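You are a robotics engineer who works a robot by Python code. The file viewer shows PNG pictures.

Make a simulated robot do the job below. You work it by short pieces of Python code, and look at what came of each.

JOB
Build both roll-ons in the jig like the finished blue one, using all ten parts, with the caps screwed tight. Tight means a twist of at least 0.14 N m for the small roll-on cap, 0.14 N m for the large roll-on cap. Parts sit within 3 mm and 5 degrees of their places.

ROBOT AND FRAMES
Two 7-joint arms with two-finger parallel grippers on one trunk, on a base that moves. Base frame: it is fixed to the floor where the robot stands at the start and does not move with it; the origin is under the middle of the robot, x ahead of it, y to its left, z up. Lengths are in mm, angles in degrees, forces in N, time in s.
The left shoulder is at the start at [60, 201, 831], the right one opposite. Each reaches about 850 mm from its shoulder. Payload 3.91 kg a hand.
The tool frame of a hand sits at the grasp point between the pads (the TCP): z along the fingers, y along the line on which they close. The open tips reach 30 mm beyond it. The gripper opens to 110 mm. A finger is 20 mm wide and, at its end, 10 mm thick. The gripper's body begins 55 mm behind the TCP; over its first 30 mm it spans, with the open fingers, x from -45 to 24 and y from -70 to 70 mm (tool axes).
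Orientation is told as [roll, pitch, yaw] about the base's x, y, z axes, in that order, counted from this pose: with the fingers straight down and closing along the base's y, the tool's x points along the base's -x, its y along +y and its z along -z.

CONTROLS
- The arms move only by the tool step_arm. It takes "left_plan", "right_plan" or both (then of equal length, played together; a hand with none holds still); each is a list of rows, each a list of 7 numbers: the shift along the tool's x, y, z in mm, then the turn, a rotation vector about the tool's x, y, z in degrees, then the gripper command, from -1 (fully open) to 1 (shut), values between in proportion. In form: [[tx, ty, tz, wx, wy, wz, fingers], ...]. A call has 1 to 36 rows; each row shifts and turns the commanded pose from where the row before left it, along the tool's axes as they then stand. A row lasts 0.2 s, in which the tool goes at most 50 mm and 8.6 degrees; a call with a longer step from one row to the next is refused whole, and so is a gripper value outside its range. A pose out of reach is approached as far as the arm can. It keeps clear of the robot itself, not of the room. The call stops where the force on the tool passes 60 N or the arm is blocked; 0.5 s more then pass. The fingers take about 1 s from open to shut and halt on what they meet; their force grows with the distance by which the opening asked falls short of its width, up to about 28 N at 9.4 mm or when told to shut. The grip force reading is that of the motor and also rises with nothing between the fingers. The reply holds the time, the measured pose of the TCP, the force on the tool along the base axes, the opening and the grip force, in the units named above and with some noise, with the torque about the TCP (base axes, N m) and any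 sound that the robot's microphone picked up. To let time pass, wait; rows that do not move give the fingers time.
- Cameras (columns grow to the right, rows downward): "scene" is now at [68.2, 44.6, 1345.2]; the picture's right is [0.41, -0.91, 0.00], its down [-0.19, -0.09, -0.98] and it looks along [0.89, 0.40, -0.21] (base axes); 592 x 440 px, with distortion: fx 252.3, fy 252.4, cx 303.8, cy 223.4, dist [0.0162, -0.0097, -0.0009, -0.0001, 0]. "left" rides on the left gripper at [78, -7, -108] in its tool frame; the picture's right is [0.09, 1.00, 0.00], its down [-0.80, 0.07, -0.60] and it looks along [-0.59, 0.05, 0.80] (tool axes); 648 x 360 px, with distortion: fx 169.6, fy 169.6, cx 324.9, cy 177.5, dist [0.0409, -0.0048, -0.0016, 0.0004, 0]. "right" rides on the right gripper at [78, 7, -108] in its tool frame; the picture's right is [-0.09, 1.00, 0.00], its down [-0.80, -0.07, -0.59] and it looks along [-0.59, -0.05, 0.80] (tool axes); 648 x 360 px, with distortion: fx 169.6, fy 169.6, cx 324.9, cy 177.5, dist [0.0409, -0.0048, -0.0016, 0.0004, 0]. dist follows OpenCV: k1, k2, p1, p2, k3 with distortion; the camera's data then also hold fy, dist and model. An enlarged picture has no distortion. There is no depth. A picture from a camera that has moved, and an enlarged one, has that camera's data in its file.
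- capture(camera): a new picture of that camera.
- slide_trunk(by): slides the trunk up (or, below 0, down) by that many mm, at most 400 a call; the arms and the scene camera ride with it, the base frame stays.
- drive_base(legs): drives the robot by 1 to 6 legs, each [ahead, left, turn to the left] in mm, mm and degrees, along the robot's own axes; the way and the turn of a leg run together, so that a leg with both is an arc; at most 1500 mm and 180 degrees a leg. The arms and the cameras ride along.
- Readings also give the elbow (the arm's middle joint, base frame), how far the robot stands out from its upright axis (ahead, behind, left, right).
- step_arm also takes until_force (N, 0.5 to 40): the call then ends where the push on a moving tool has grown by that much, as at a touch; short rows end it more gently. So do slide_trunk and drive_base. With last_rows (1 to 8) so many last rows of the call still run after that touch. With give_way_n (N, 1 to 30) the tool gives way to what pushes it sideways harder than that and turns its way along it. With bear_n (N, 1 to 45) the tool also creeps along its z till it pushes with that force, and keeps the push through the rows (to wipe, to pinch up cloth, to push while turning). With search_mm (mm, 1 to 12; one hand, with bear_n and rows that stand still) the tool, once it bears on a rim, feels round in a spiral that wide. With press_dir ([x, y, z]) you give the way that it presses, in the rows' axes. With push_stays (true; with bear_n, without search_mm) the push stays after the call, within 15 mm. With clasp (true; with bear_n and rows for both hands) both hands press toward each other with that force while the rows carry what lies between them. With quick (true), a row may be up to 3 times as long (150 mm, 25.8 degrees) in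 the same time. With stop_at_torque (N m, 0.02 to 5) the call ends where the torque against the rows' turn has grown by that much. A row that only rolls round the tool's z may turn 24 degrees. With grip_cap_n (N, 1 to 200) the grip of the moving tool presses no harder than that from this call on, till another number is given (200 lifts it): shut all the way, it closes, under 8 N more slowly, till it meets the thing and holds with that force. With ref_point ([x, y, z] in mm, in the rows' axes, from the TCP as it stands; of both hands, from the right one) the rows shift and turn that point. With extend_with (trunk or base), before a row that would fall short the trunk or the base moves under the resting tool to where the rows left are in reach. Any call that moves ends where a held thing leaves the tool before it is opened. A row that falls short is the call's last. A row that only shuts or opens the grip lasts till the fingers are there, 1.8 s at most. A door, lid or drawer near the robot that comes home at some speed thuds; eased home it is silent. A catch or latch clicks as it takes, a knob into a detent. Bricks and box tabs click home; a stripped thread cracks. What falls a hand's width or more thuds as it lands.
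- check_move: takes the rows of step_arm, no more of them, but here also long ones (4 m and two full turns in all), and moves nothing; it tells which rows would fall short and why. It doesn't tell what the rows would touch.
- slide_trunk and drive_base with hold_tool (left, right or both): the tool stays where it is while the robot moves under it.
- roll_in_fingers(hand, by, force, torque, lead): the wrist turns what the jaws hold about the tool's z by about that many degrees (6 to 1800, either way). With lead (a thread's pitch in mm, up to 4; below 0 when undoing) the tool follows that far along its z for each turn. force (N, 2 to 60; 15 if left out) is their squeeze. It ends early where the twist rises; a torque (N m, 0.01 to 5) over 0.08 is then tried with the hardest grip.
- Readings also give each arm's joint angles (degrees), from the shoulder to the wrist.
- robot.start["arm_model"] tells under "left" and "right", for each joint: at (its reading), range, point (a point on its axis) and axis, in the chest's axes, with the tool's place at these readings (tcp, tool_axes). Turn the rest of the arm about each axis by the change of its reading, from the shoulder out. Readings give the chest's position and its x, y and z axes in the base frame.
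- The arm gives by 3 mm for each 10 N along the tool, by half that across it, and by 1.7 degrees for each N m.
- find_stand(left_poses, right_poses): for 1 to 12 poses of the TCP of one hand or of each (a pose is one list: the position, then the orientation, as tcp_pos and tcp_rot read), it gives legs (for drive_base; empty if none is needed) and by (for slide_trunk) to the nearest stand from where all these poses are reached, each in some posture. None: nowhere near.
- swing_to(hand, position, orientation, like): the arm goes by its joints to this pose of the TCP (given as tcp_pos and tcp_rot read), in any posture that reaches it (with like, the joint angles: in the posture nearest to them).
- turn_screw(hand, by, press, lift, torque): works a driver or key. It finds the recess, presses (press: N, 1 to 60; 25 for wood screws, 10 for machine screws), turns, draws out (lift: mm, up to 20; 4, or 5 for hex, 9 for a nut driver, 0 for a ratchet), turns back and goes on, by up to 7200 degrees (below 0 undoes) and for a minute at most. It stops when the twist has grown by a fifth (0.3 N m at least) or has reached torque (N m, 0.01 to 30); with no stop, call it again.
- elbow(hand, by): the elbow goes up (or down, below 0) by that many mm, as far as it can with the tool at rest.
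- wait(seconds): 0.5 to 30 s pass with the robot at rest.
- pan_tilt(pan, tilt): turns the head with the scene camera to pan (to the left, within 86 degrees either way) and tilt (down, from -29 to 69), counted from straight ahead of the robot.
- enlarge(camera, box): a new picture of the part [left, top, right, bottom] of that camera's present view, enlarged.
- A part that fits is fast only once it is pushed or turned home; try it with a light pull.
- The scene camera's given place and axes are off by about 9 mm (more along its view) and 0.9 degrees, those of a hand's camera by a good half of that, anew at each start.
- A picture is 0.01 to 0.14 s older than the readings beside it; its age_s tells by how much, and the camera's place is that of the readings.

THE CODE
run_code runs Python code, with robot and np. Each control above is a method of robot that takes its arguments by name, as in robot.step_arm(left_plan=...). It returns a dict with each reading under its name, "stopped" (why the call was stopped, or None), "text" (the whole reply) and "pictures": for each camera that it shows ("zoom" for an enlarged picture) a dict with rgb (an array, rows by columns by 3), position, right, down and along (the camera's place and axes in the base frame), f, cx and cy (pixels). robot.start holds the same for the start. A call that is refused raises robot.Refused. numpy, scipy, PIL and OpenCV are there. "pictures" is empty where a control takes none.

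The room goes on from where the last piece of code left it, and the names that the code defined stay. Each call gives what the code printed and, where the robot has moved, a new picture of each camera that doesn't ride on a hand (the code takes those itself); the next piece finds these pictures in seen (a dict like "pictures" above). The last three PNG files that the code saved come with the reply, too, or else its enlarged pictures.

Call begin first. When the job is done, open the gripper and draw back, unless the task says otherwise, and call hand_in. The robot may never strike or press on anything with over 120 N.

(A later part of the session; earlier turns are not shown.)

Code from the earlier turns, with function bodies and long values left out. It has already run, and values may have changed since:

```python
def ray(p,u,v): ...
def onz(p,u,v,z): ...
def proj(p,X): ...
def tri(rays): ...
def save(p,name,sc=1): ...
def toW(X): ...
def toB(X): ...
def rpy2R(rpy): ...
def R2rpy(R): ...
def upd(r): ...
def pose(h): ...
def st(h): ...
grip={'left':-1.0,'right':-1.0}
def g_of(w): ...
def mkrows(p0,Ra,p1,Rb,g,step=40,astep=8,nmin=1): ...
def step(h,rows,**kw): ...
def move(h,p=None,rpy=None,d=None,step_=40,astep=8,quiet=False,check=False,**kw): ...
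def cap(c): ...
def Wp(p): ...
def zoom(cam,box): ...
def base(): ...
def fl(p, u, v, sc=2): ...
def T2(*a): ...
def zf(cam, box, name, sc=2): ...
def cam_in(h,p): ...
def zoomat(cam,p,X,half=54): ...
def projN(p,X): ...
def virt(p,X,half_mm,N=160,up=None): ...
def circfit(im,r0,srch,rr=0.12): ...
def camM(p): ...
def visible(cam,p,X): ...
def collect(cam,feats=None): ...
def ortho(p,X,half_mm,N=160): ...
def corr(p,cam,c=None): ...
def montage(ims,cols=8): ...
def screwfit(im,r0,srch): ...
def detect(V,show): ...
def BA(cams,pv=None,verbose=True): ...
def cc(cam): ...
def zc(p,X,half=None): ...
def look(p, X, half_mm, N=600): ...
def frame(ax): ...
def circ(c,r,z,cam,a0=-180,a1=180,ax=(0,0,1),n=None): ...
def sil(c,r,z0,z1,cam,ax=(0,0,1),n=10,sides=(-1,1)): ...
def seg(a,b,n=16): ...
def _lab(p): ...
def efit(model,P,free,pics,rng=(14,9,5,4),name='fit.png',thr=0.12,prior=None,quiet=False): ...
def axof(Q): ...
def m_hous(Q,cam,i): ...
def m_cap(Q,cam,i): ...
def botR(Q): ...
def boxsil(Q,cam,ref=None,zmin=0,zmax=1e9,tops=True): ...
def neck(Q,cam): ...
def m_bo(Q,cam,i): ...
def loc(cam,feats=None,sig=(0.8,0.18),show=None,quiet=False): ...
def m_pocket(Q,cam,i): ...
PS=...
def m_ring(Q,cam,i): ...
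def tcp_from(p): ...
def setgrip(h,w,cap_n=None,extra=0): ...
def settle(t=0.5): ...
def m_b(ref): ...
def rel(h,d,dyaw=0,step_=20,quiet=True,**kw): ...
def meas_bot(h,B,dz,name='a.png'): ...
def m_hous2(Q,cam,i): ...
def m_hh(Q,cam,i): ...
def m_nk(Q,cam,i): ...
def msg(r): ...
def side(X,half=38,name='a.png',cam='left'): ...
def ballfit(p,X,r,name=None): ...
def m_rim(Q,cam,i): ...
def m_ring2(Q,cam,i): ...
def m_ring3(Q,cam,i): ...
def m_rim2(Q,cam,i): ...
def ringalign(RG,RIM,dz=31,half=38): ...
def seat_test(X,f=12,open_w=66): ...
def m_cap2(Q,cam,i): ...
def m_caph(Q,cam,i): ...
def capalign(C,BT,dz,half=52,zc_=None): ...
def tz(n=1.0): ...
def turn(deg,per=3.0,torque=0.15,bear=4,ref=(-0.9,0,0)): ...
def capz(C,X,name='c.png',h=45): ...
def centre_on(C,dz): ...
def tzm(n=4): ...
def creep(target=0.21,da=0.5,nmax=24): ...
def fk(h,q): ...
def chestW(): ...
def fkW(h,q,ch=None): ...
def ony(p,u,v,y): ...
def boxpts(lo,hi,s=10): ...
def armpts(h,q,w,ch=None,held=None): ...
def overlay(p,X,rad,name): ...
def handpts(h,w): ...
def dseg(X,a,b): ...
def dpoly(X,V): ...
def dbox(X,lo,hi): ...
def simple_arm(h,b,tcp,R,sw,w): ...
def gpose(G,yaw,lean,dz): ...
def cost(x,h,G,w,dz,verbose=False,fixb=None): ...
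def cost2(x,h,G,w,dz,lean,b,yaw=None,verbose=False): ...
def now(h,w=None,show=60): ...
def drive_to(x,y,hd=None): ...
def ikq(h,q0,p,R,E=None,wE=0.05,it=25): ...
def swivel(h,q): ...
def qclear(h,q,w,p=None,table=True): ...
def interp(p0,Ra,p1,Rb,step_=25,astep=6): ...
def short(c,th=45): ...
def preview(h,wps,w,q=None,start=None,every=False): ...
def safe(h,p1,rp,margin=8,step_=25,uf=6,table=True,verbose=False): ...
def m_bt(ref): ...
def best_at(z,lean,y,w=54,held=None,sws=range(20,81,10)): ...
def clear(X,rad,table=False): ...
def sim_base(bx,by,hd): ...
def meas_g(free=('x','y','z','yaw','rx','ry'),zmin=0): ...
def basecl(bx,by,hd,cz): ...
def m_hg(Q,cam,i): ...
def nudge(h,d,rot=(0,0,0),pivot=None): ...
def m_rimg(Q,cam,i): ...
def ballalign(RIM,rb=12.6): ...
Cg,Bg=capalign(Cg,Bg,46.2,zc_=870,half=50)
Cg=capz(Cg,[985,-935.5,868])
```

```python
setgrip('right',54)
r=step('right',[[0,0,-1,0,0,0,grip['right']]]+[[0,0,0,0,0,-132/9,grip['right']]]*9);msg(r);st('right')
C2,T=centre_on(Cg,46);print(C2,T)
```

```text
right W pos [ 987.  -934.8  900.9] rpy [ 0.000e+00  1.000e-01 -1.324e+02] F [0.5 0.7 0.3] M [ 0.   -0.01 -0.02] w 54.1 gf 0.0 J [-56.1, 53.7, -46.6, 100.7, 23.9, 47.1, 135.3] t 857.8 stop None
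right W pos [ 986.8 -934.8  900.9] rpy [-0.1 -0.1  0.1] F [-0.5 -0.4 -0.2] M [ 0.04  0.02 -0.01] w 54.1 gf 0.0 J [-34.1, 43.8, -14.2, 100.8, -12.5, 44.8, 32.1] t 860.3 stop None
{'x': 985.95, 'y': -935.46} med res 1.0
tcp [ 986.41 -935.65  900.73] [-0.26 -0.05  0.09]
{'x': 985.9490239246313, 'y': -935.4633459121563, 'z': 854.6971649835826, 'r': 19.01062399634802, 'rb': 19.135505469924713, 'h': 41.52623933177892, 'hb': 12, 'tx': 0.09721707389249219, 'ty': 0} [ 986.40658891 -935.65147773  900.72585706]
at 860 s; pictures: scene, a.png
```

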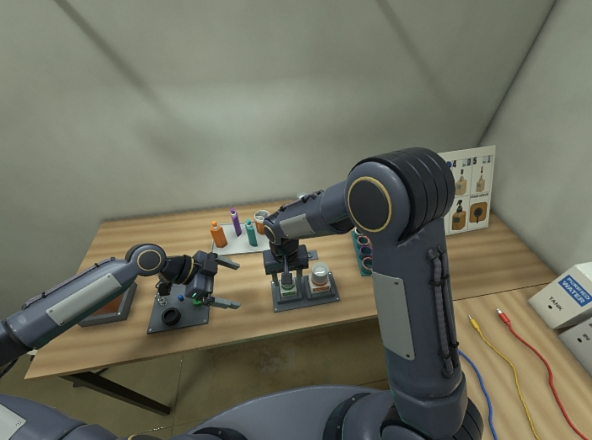

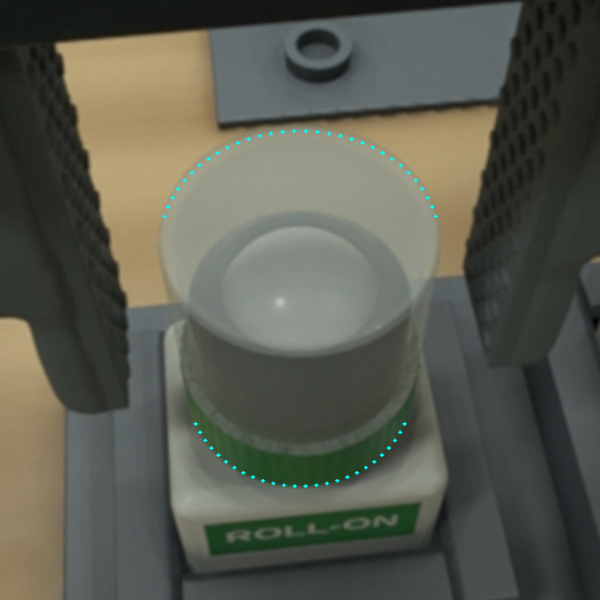

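```python
r=rel('right',[985.7-T[0],-935.6-T[1],0.0]);st('right')
r=step('right',[[0,0,0,0,0,-15,grip['right']]]*5);msg(r);st('right')
setgrip('right',0,cap_n=22,extra=1)
for i in range(4):
    r=turn(50,ref=(0,0,0))
    if r['stopped']: break
Cg=capz(Cg,[985,-935.5,868]); print(Cg)
```

```text
right W pos [ 986.8 -934.7  900.7] rpy [ 0.  -0.1 -0.2] F [ 0.2 -0.1  0.1] M [ 0.03 -0.   -0.01] w 54.1 gf 0.2 J [-34.2, 43.9, -14.2, 100.8, -12.4, 44.8, 32.3] t 860.5 stop None
right W pos [ 985.  -934.3  901.8] rpy [-0.2 -0.2 75.2] F [0.8 0.4 0.7] M [ 0.   -0.01  0.02] w 54.1 gf 0.1 J [-20.4, 42.7, 4.5, 101.2, -29.1, 48.1, -30.0] t 862.0 stop None
right W pos [ 985.  -934.4  901.5] rpy [ 0.   0.  74.8] F [ 0.5 -0.2  0.2] M [0. 0. 0.] w 37.7 gf 21.0 J [-20.5, 43.0, 4.4, 100.8, -29.0, 48.4, -29.6] t 863.1 stop None
right W pos [ 984.9 -934.1  900.4] rpy [-0.1  0.1 24.9] F [ 0.2 -0.2  3.6] M [0.05 0.1  0.06] w 37.7 gf 21.1 J [-29.6, 43.3, -7.8, 100.9, -18.4, 45.6, 12.3] t 867.0 stop None
right W pos [ 985.2 -933.7  899.9] rpy [ -0.    0.1 -25.2] F [-0.9 -1.2  3.5] M [-0.02  0.05  0.03] w 37.7 gf 21.0 J [-38.6, 45.0, -20.2, 100.8, -6.2, 44.1, 52.3] t 870.8 stop None
right W pos [ 985.4 -934.4  898.5] rpy [  0.2   0.  -75.2] F [-0.2 -0.4  6.7] M [-0.06 -0.    0.03] w 37.7 gf 21.3 J [-47.4, 48.2, -32.8, 101.1, 7.7, 43.7, 91.2] t 874.7 stop None
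right W pos [ 986.9 -935.1  898.8] rpy [ 1.000e-01  3.000e-01 -1.249e+02] F [-0.4  1.1  2.7] M [-0.02  0.01 -0.02] w 37.7 gf 20.6 J [-55.0, 53.0, -44.8, 101.1, 22.3, 45.8, 129.2] t 878.4 stop None
{'x': 985.53, 'z': 852.71, 'tx': -0.31} med res 0.25
{'x': 985.5337574806628, 'y': -935.4622380585159, 'z': 852.7078797294287, 'r': 19.01062399634802, 'rb': 19.135505469924713, 'h': 41.52623933177892, 'hb': 12, 'tx': -0.3093175800226044, 'ty': 0}
at 878 s; pictures: scene, c.png
```

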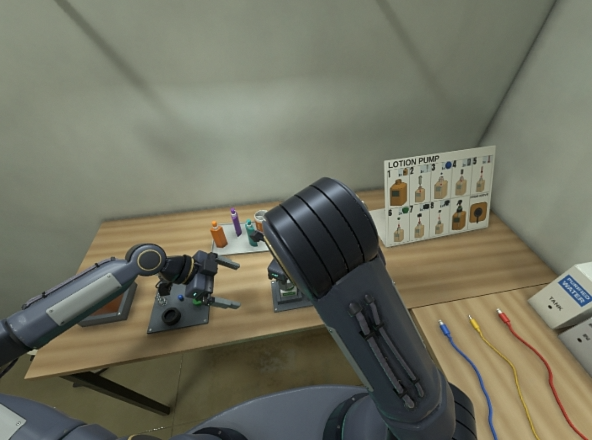

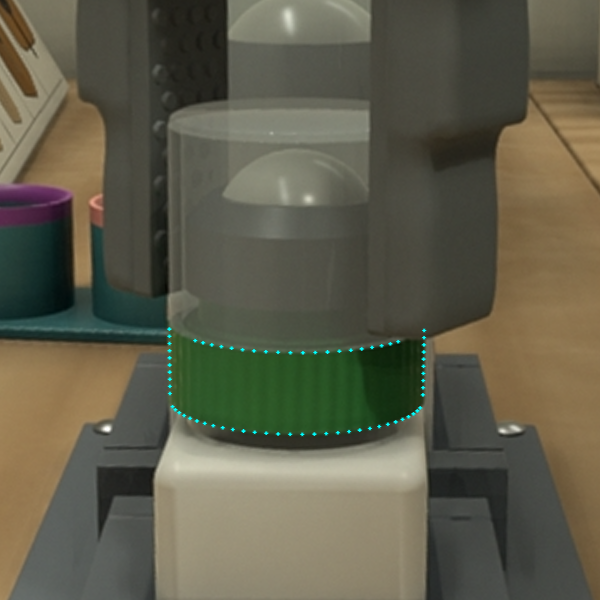

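```python
setgrip('right',54)
r=step('right',[[0,0,-1,0,0,0,grip['right']]]+[[0,0,0,0,0,-125/9,grip['right']]]*9);msg(r);st('right')
C2,T=centre_on(Cg,46)
r=rel('right',[985.7-T[0],-935.6-T[1],0.0]);st('right')
r=step('right',[[0,0,0,0,0,-15,grip['right']]]*5);msg(r);st('right')
setgrip('right',0,cap_n=22,extra=1)
for i in range(6):
    r=turn(33,per=1.5,ref=(0,0,0),torque=0.15,bear=3)
    if r['stopped']: break
print(tzm(4))
Cg=capz(Cg,[985,-935.5,868]); print(Cg)
```

```text
right W pos [ 983.6 -934.5  897. ] rpy [ 1.00e-01  2.00e-01 -1.25e+02] F [-0.2  0.1 -0.7] M [ 0.03  0.01 -0.02] w 53.7 gf 0.0 J [-54.9, 53.1, -44.7, 101.2, 22.3, 45.6, 129.2] t 879.1 stop None
right W pos [ 984.8 -935.3  898.1] rpy [ 0.1 -0.1  0.1] F [ 0.7 -0.3  0.1] M [-0.04  0.   -0.02] w 53.7 gf 0.1 J [-34.0, 44.1, -14.1, 101.1, -12.5, 44.1, 32.1] t 881.7 stop None
{'x': 985.44, 'y': -935.46} med res 1.34
tcp [ 985.55 -935.    898.02] [-0.06 -0.33  0.13]
right W pos [ 984.8 -935.4  897.3] rpy [ 0.1 -0.2 -0.1] F [0.9 0.1 0.1] M [-0.02  0.01 -0.03] w 53.7 gf 0.0 J [-34.0, 43.9, -14.1, 101.2, -12.4, 44.1, 32.2] t 882.4 stop None
right W pos [ 985.  -935.7  897.3] rpy [-0.1  0.1 75.1] F [-0.4  0.2 -1.1] M [ 0.01  0.02 -0.04] w 53.7 gf 0.2 J [-20.4, 43.1, 4.3, 101.2, -29.4, 47.9, -29.7] t 883.9 stop None
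right W pos [ 985.2 -935.5  897.1] rpy [ 0.  -0.1 75. ] F [ 0.9 -0.4 -0.2] M [-0.05  0.06  0.  ] w 38.2 gf 21.4 J [-20.3, 43.3, 4.4, 101.0, -29.2, 48.0, -29.7] t 885.0 stop None
right W pos [ 985.2 -935.4  896.5] rpy [ 0.   0.1 42.1] F [-2.2  0.6  4. ] M [0.02 0.11 0.02] w 38.2 gf 20.6 J [-26.0, 43.4, -3.5, 100.9, -22.3, 46.1, -2.3] t 889.7 stop None
right W pos [ 985.5 -935.1  896.2] rpy [0.  0.2 9. ] F [-1.5  1.5  2.8] M [ 0.07  0.07 -0.03] w 38.2 gf 21.6 J [-32.0, 44.0, -11.6, 100.8, -14.7, 44.8, 24.7] t 894.4 stop None
right W pos [ 984.8 -935.5  896.2] rpy [  0.1  -0.1 -23.8] F [-0.9  2.2  1.4] M [0.06 0.05 0.04] w 38.2 gf 20.7 J [-38.1, 45.1, -19.9, 101.2, -6.4, 43.3, 51.1] t 899.2 stop None
right W pos [ 985.2 -935.6  896.1] rpy [  0.4   0.4 -57.1] F [-1.8  2.5  2.3] M [0.15 0.03 0.04] w 38.2 gf 21.7 J [-43.7, 46.9, -28.1, 101.3, 3.0, 42.9, 76.6] t 904.0 stop None
right W pos [ 985.3 -935.6  895.7] rpy [  0.    0.5 -89.7] F [-0.4  2.9  4.6] M [0.12 0.08 0.03] w 38.2 gf 21.4 J [-49.0, 49.5, -36.0, 101.1, 12.4, 43.8, 101.6] t 908.7 stop None
MSG: ['stopped in row 22 (right hand): the torque grew by the amount asked; the commanded pose is now the measured one']
right W pos [ 985.1 -935.8  895.8] rpy [-1.000e-01  5.000e-01 -1.222e+02] F [0.1 1.4 0.4] M [ 0.1  -0.03  0.04] w 38.2 gf 20.5 J [-54.2, 52.7, -43.9, 101.3, 21.8, 45.4, 126.6] t 915.7 stop stopped in row 22 (right hand): the torque grew by the amount asked; the commanded pose is now the measured one
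0.024999999999999998
{'x': 985.07, 'z': 851.56, 'tx': -0.55} med res 0.46
{'x': 985.0654138277259, 'y': -935.4622380585159, 'z': 851.563559922944, 'r': 19.01062399634802, 'rb': 19.135505469924713, 'h': 41.52623933177892, 'hb': 12, 'tx': -0.5519979428818252, 'ty': 0}
at 918 s; pictures: scene, a.png, c.png
```

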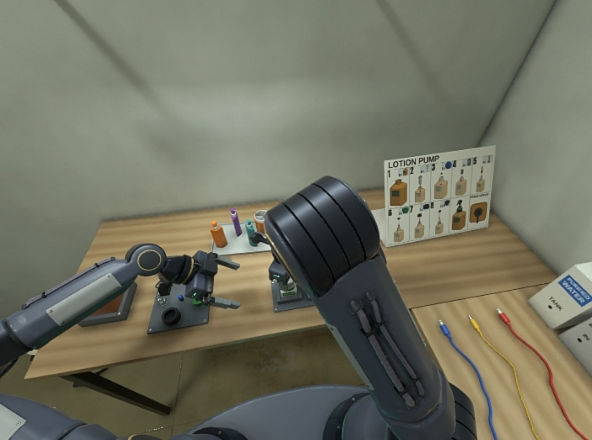

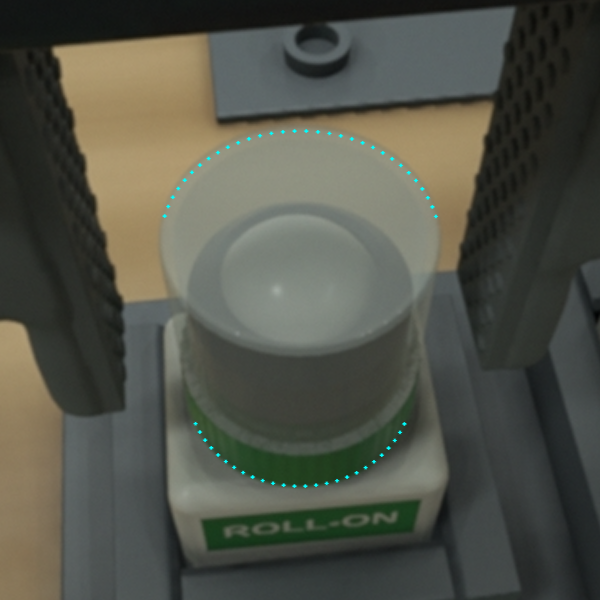

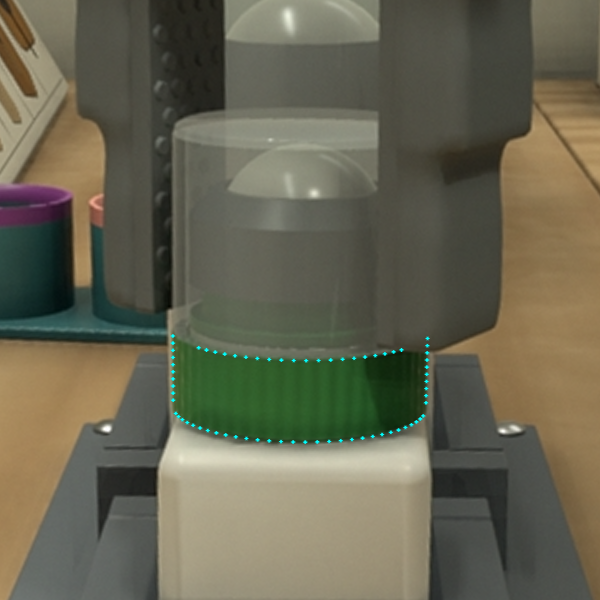

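```python
creep(target=0.21,da=0.5,nmax=24)
st('right')
```

```text
0 -122.8 0.083 | 1 -123.0 0.177 | 2 -123.8 0.173 | 3 -123.9 0.19 | 4 -124.7 0.19 | 5 -125.2 0.197 | 6 -125.3 0.23 | held 0.195
7 -126.1 0.2 | 8 -126.6 0.223 | held 0.204
right W pos [ 985.5 -934.6  896.5] rpy [-1.000e-01  7.000e-01 -1.266e+02] F [0.6 2.2 1.2] M [ 0.1  -0.02  0.22] w 37.9 gf 21.4 J [-54.9, 53.1, -44.9, 101.6, 23.3, 45.2, 130.0] t 943.1 stop None
at 943 s; pictures: scene
```

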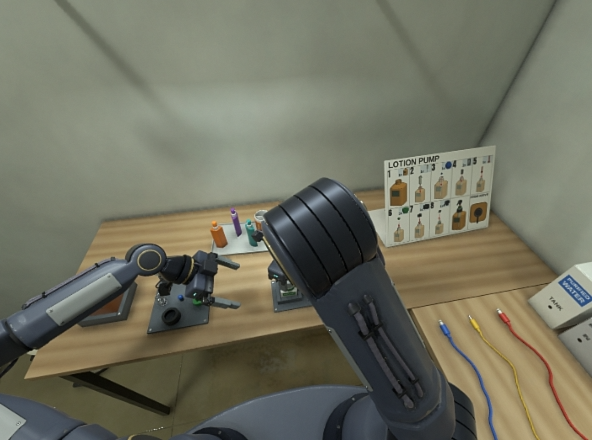

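```python
setgrip('right',56)
print('zero',tzm(6))
r=step('right',[[0,0,-1,0,0,0,grip['right']]]+[[0,0,0,0,0,-126.6/9,grip['right']]]*9);msg(r);st('right')
r=rel('right',[0,0,70]);msg(r);st('right')
Cg=capz(Cg,[985,-935.5,860],h=70); print(Cg)
pr=loc('right',quiet=True)
v=look(pr,[985,-982,860],130)
print(type(v), v.keys() if hasattr(v,'keys') else None)
```

```text
right W pos [ 985.7 -936.7  895.7] rpy [-1.000e-01  6.000e-01 -1.266e+02] F [0.1 0.7 0. ] M [ 0.01 -0.04  0.02] w 55.8 gf 0.1 J [-54.8, 53.2, -44.9, 101.5, 23.2, 45.2, 129.9] t 943.8 stop None
zero -0.0016666666666666668
right W pos [ 984.9 -935.9  896.9] rpy [ 0.3 -0.1  0. ] F [-0.4 -0.6  1. ] M [-0.02  0.01 -0.04] w 55.8 gf 0.0 J [-33.8, 44.0, -14.1, 101.3, -12.3, 43.8, 31.8] t 949.3 stop None
right W pos [ 984.7 -935.3  965.2] rpy [ 0.4 -0.4 -0.3] F [ 0.8 -0.2  0.4] M [-0.02 -0.01  0.01] w 55.8 gf 0.1 J [-36.5, 36.4, -13.9, 98.3, -12.0, 54.8, 31.9] t 950.4 stop None
{'x': 985.81, 'z': 850.11, 'tx': 0.32} med res 0.31
{'x': 985.8106393023852, 'y': -935.4622380585159, 'z': 850.1119662099511, 'r': 19.01062399634802, 'rb': 19.135505469924713, 'h': 41.52623933177892, 'hb': 12, 'tx': 0.31754226397577157, 'ty': 0}
<class 'dict'> dict_keys(['rgb', 'position', 'right', 'down', 'along', 'f', 'cx', 'cy'])
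at 950 s; pictures: scene, c.png
```

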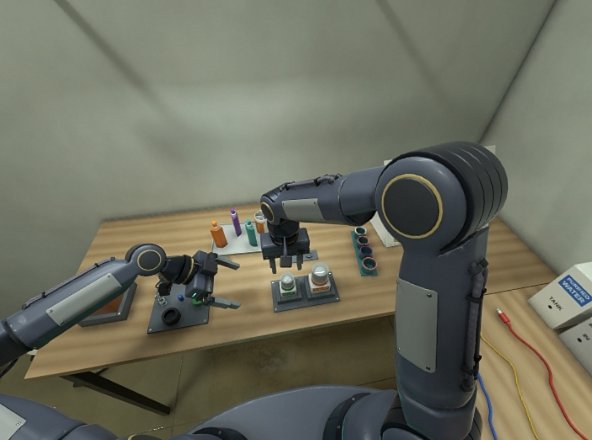

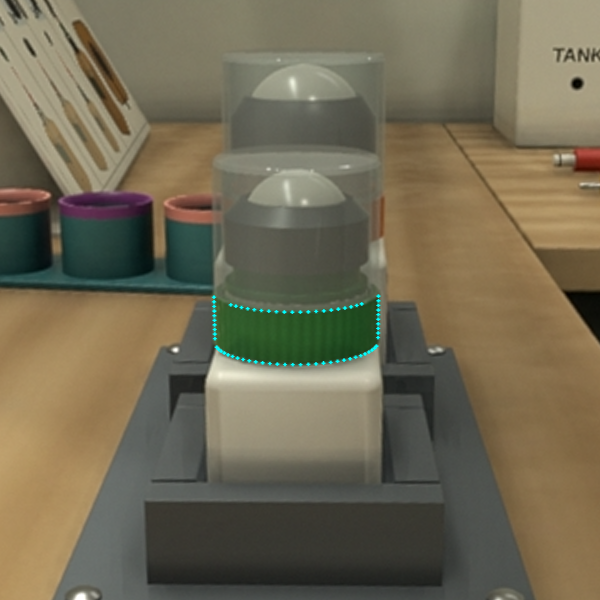

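```python
r=move('right',[900,-983,1000],[0,-20,0],quiet=True);msg(r);st('right')
pr=loc('right',quiet=True)
v=look(pr,[985,-982,855],100); save(v['rgb'],'f1.png',1)
v=look(pr,[1328,-1044,850],90); save(v['rgb'],'f2.png',1)
save(pr['rgb'],'f3.png',2)
```

```text
right W pos [ 900.1 -984.6 1001.6] rpy [  0.1 -19.7  -0.1] F [-0.5 -0.4 -0.6] M [-0.02  0.02 -0.01] w 55.8 gf 0.1 J [-55.0, 12.3, -23.8, 127.5, -35.8, 39.3, 55.7] t 951.5 stop None
at 951 s; pictures: scene, f1.png, f2.png, f3.png
```

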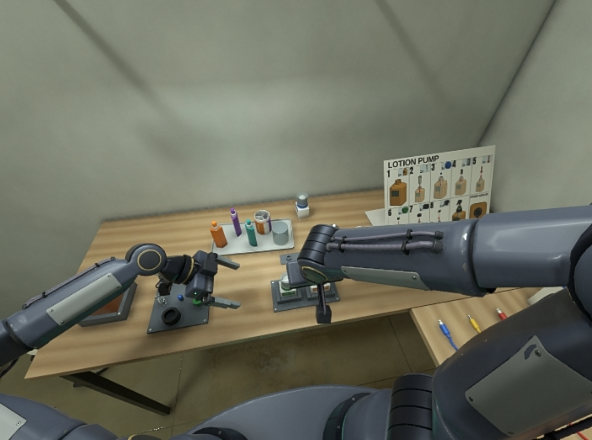

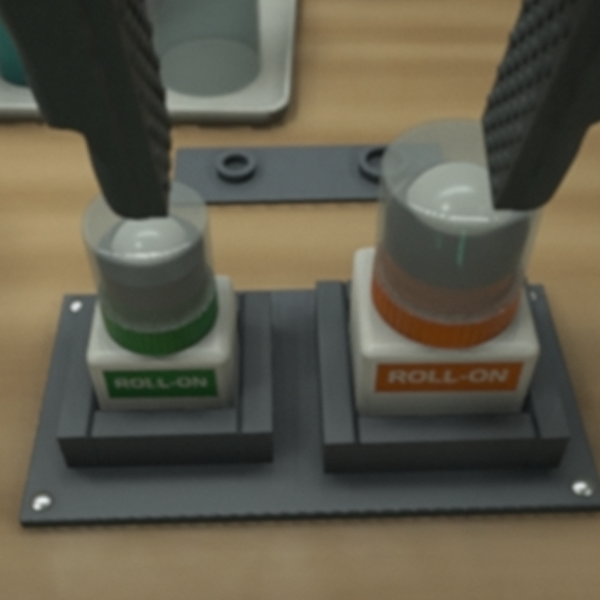

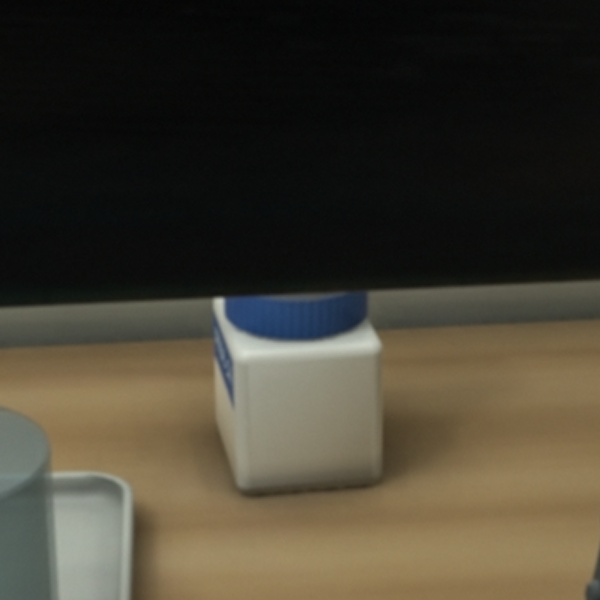

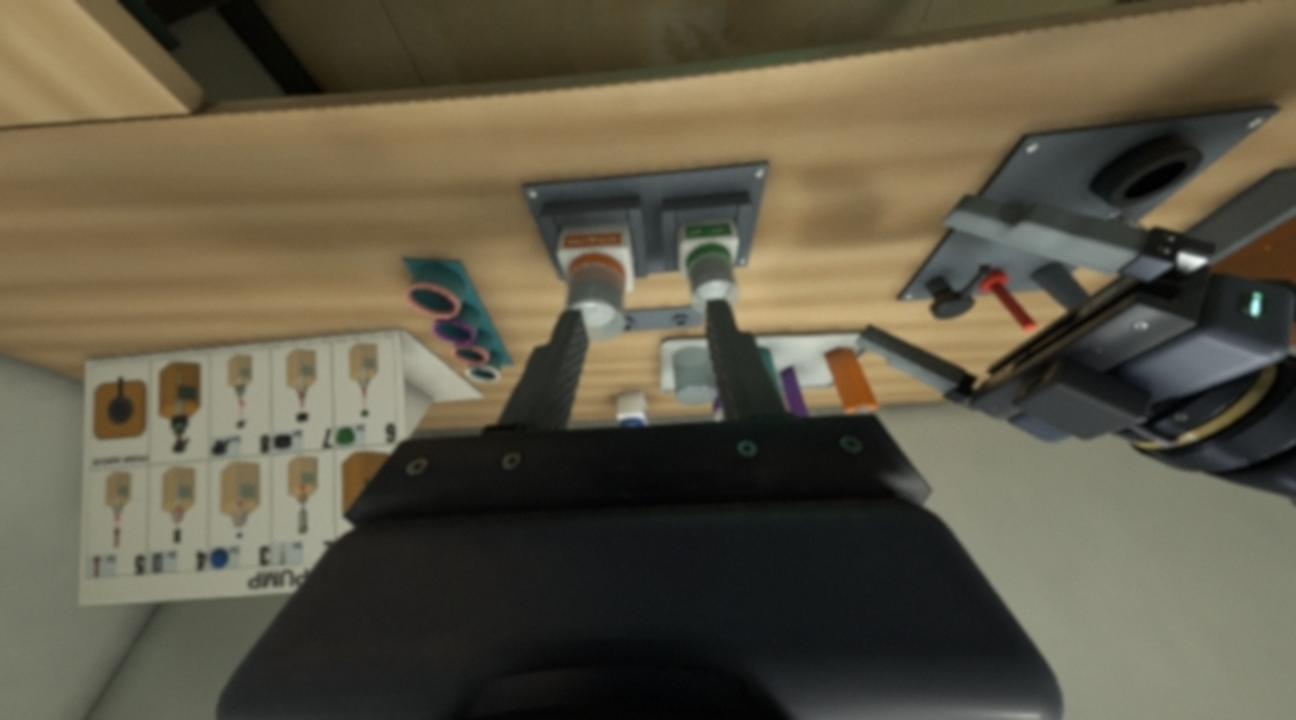

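```python
setgrip('right',110)
r=move('right',[880,-1180,1080],[0,0,0]);msg(r);now('right')
r=move('left',d=[0,30,120]);msg(r);now('left')
r=move('left',[900,-600,1080]);msg(r);now('left')
ps=cc('scene')
v=look(ps,[985,-982,855],110); save(v['rgb'],'f1.png',1)
v=look(ps,[1328,-1044,850],110); save(v['rgb'],'f2.png',1)
save(ps['rgb'],'f3.png',2)
```

```text
right W pos [ 899.7 -984.8 1001.6] rpy [  0.1 -19.6  -0. ] F [-0.3 -0.5 -0.4] M [-0.03 -0.01  0.02] w 110.0 gf 0.2 J [-55.0, 12.3, -23.7, 127.5, -35.6, 39.7, 55.6] t 952.4 stop None
right W pos [  881.2 -1178.2  1079.8] rpy [ 0.1 -0.4  0.2] F [-0.8 -0.2 -0.1] M [ 0.04  0.02 -0.02] w 110.0 gf 0.0 J [-36.6, -4.7, -34.5, 110.6, -23.5, 74.9, 7.9] t 954.7 stop None
   right clear {} E [  579. -1221.  1364.]
left W pos [ 984.1 -749.1 1036. ] rpy [  0.4 -45.2 -90.5] F [0.6 0.2 0. ] M [-0.    0.02  0.01] w 109.7 gf 0.1 J [59.3, 57.5, 91.2, 102.6, -38.4, 67.7, -52.6] t 956.1 stop None
   left clear {} E [ 754. -394. 1137.]
left W pos [ 901.1 -601.  1081.4] rpy [  0.5 -45.2 -90.4] F [-0.4 -0.3  0.3] M [ 0.02  0.   -0.01] w 109.7 gf 0.1 J [88.5, 55.8, 110.6, 101.2, -29.0, 89.3, -65.3] t 957.6 stop None
   left clear {} E [ 617. -361. 1135.]
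at 958 s; pictures: scene, f1.png, f2.png, f3.png
```

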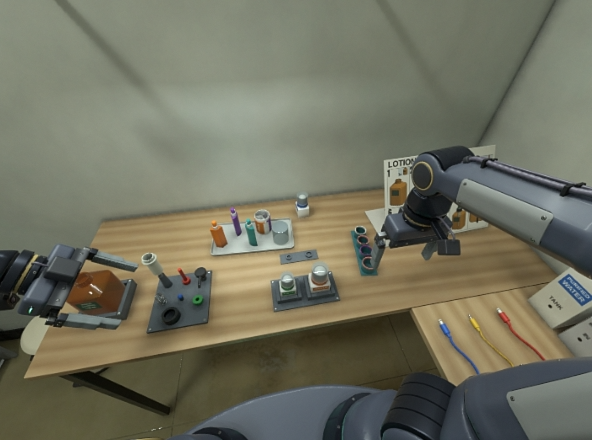

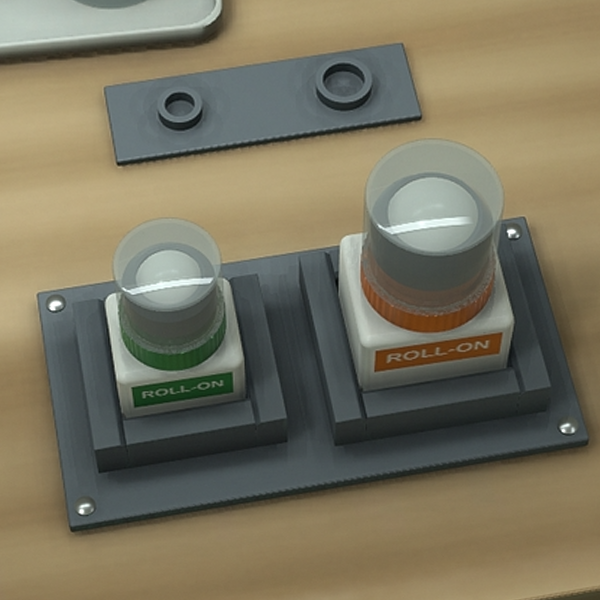

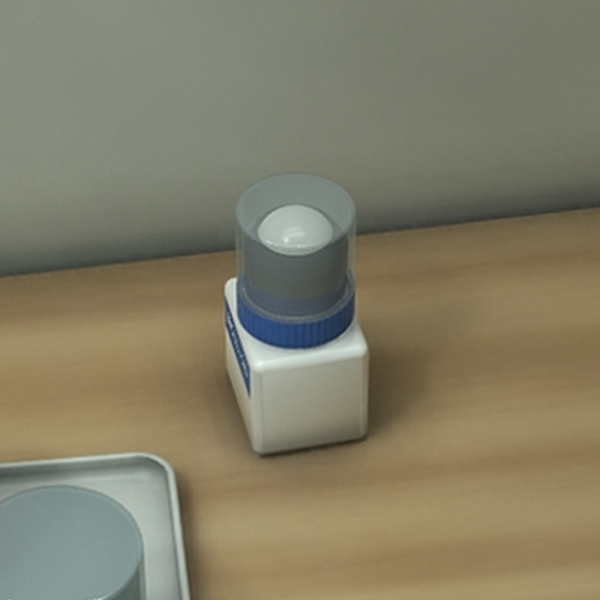

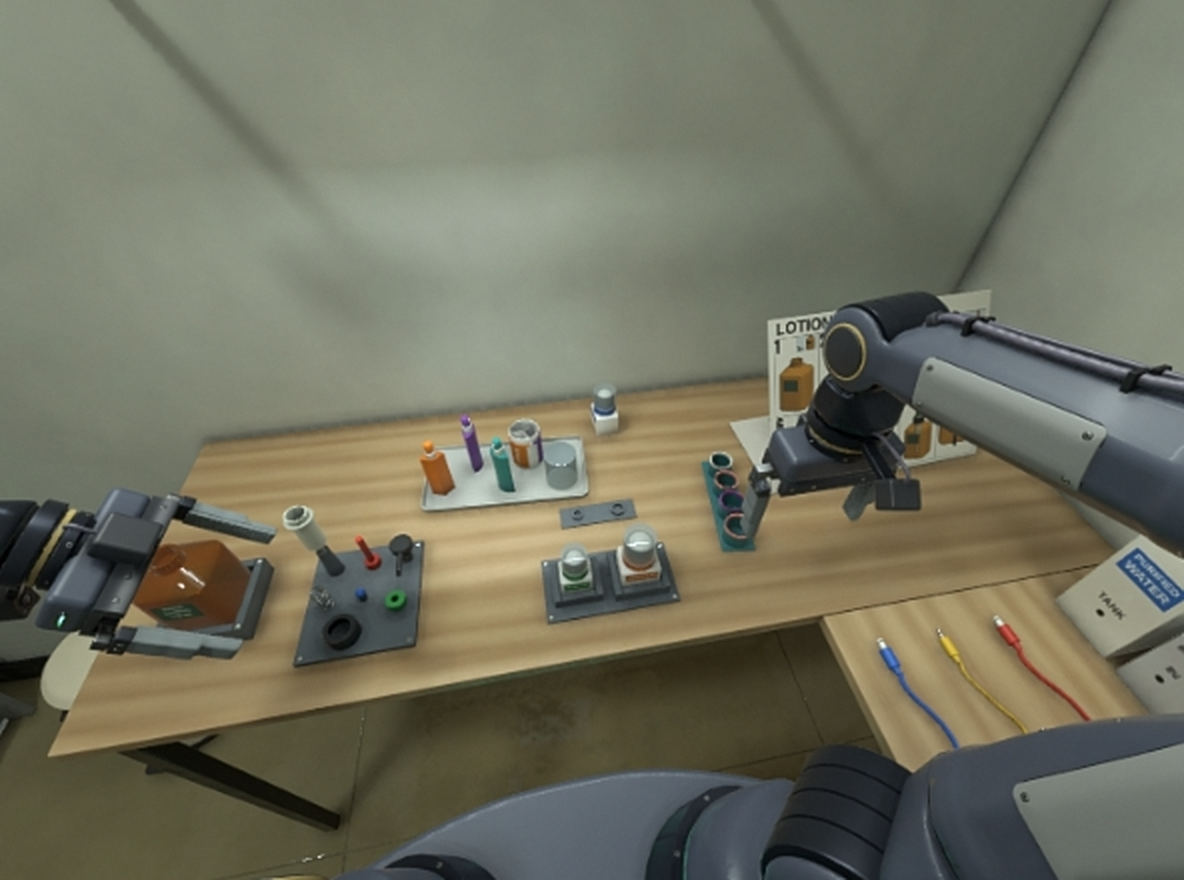

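Request:
hand_in()

```text
Handed in.
```

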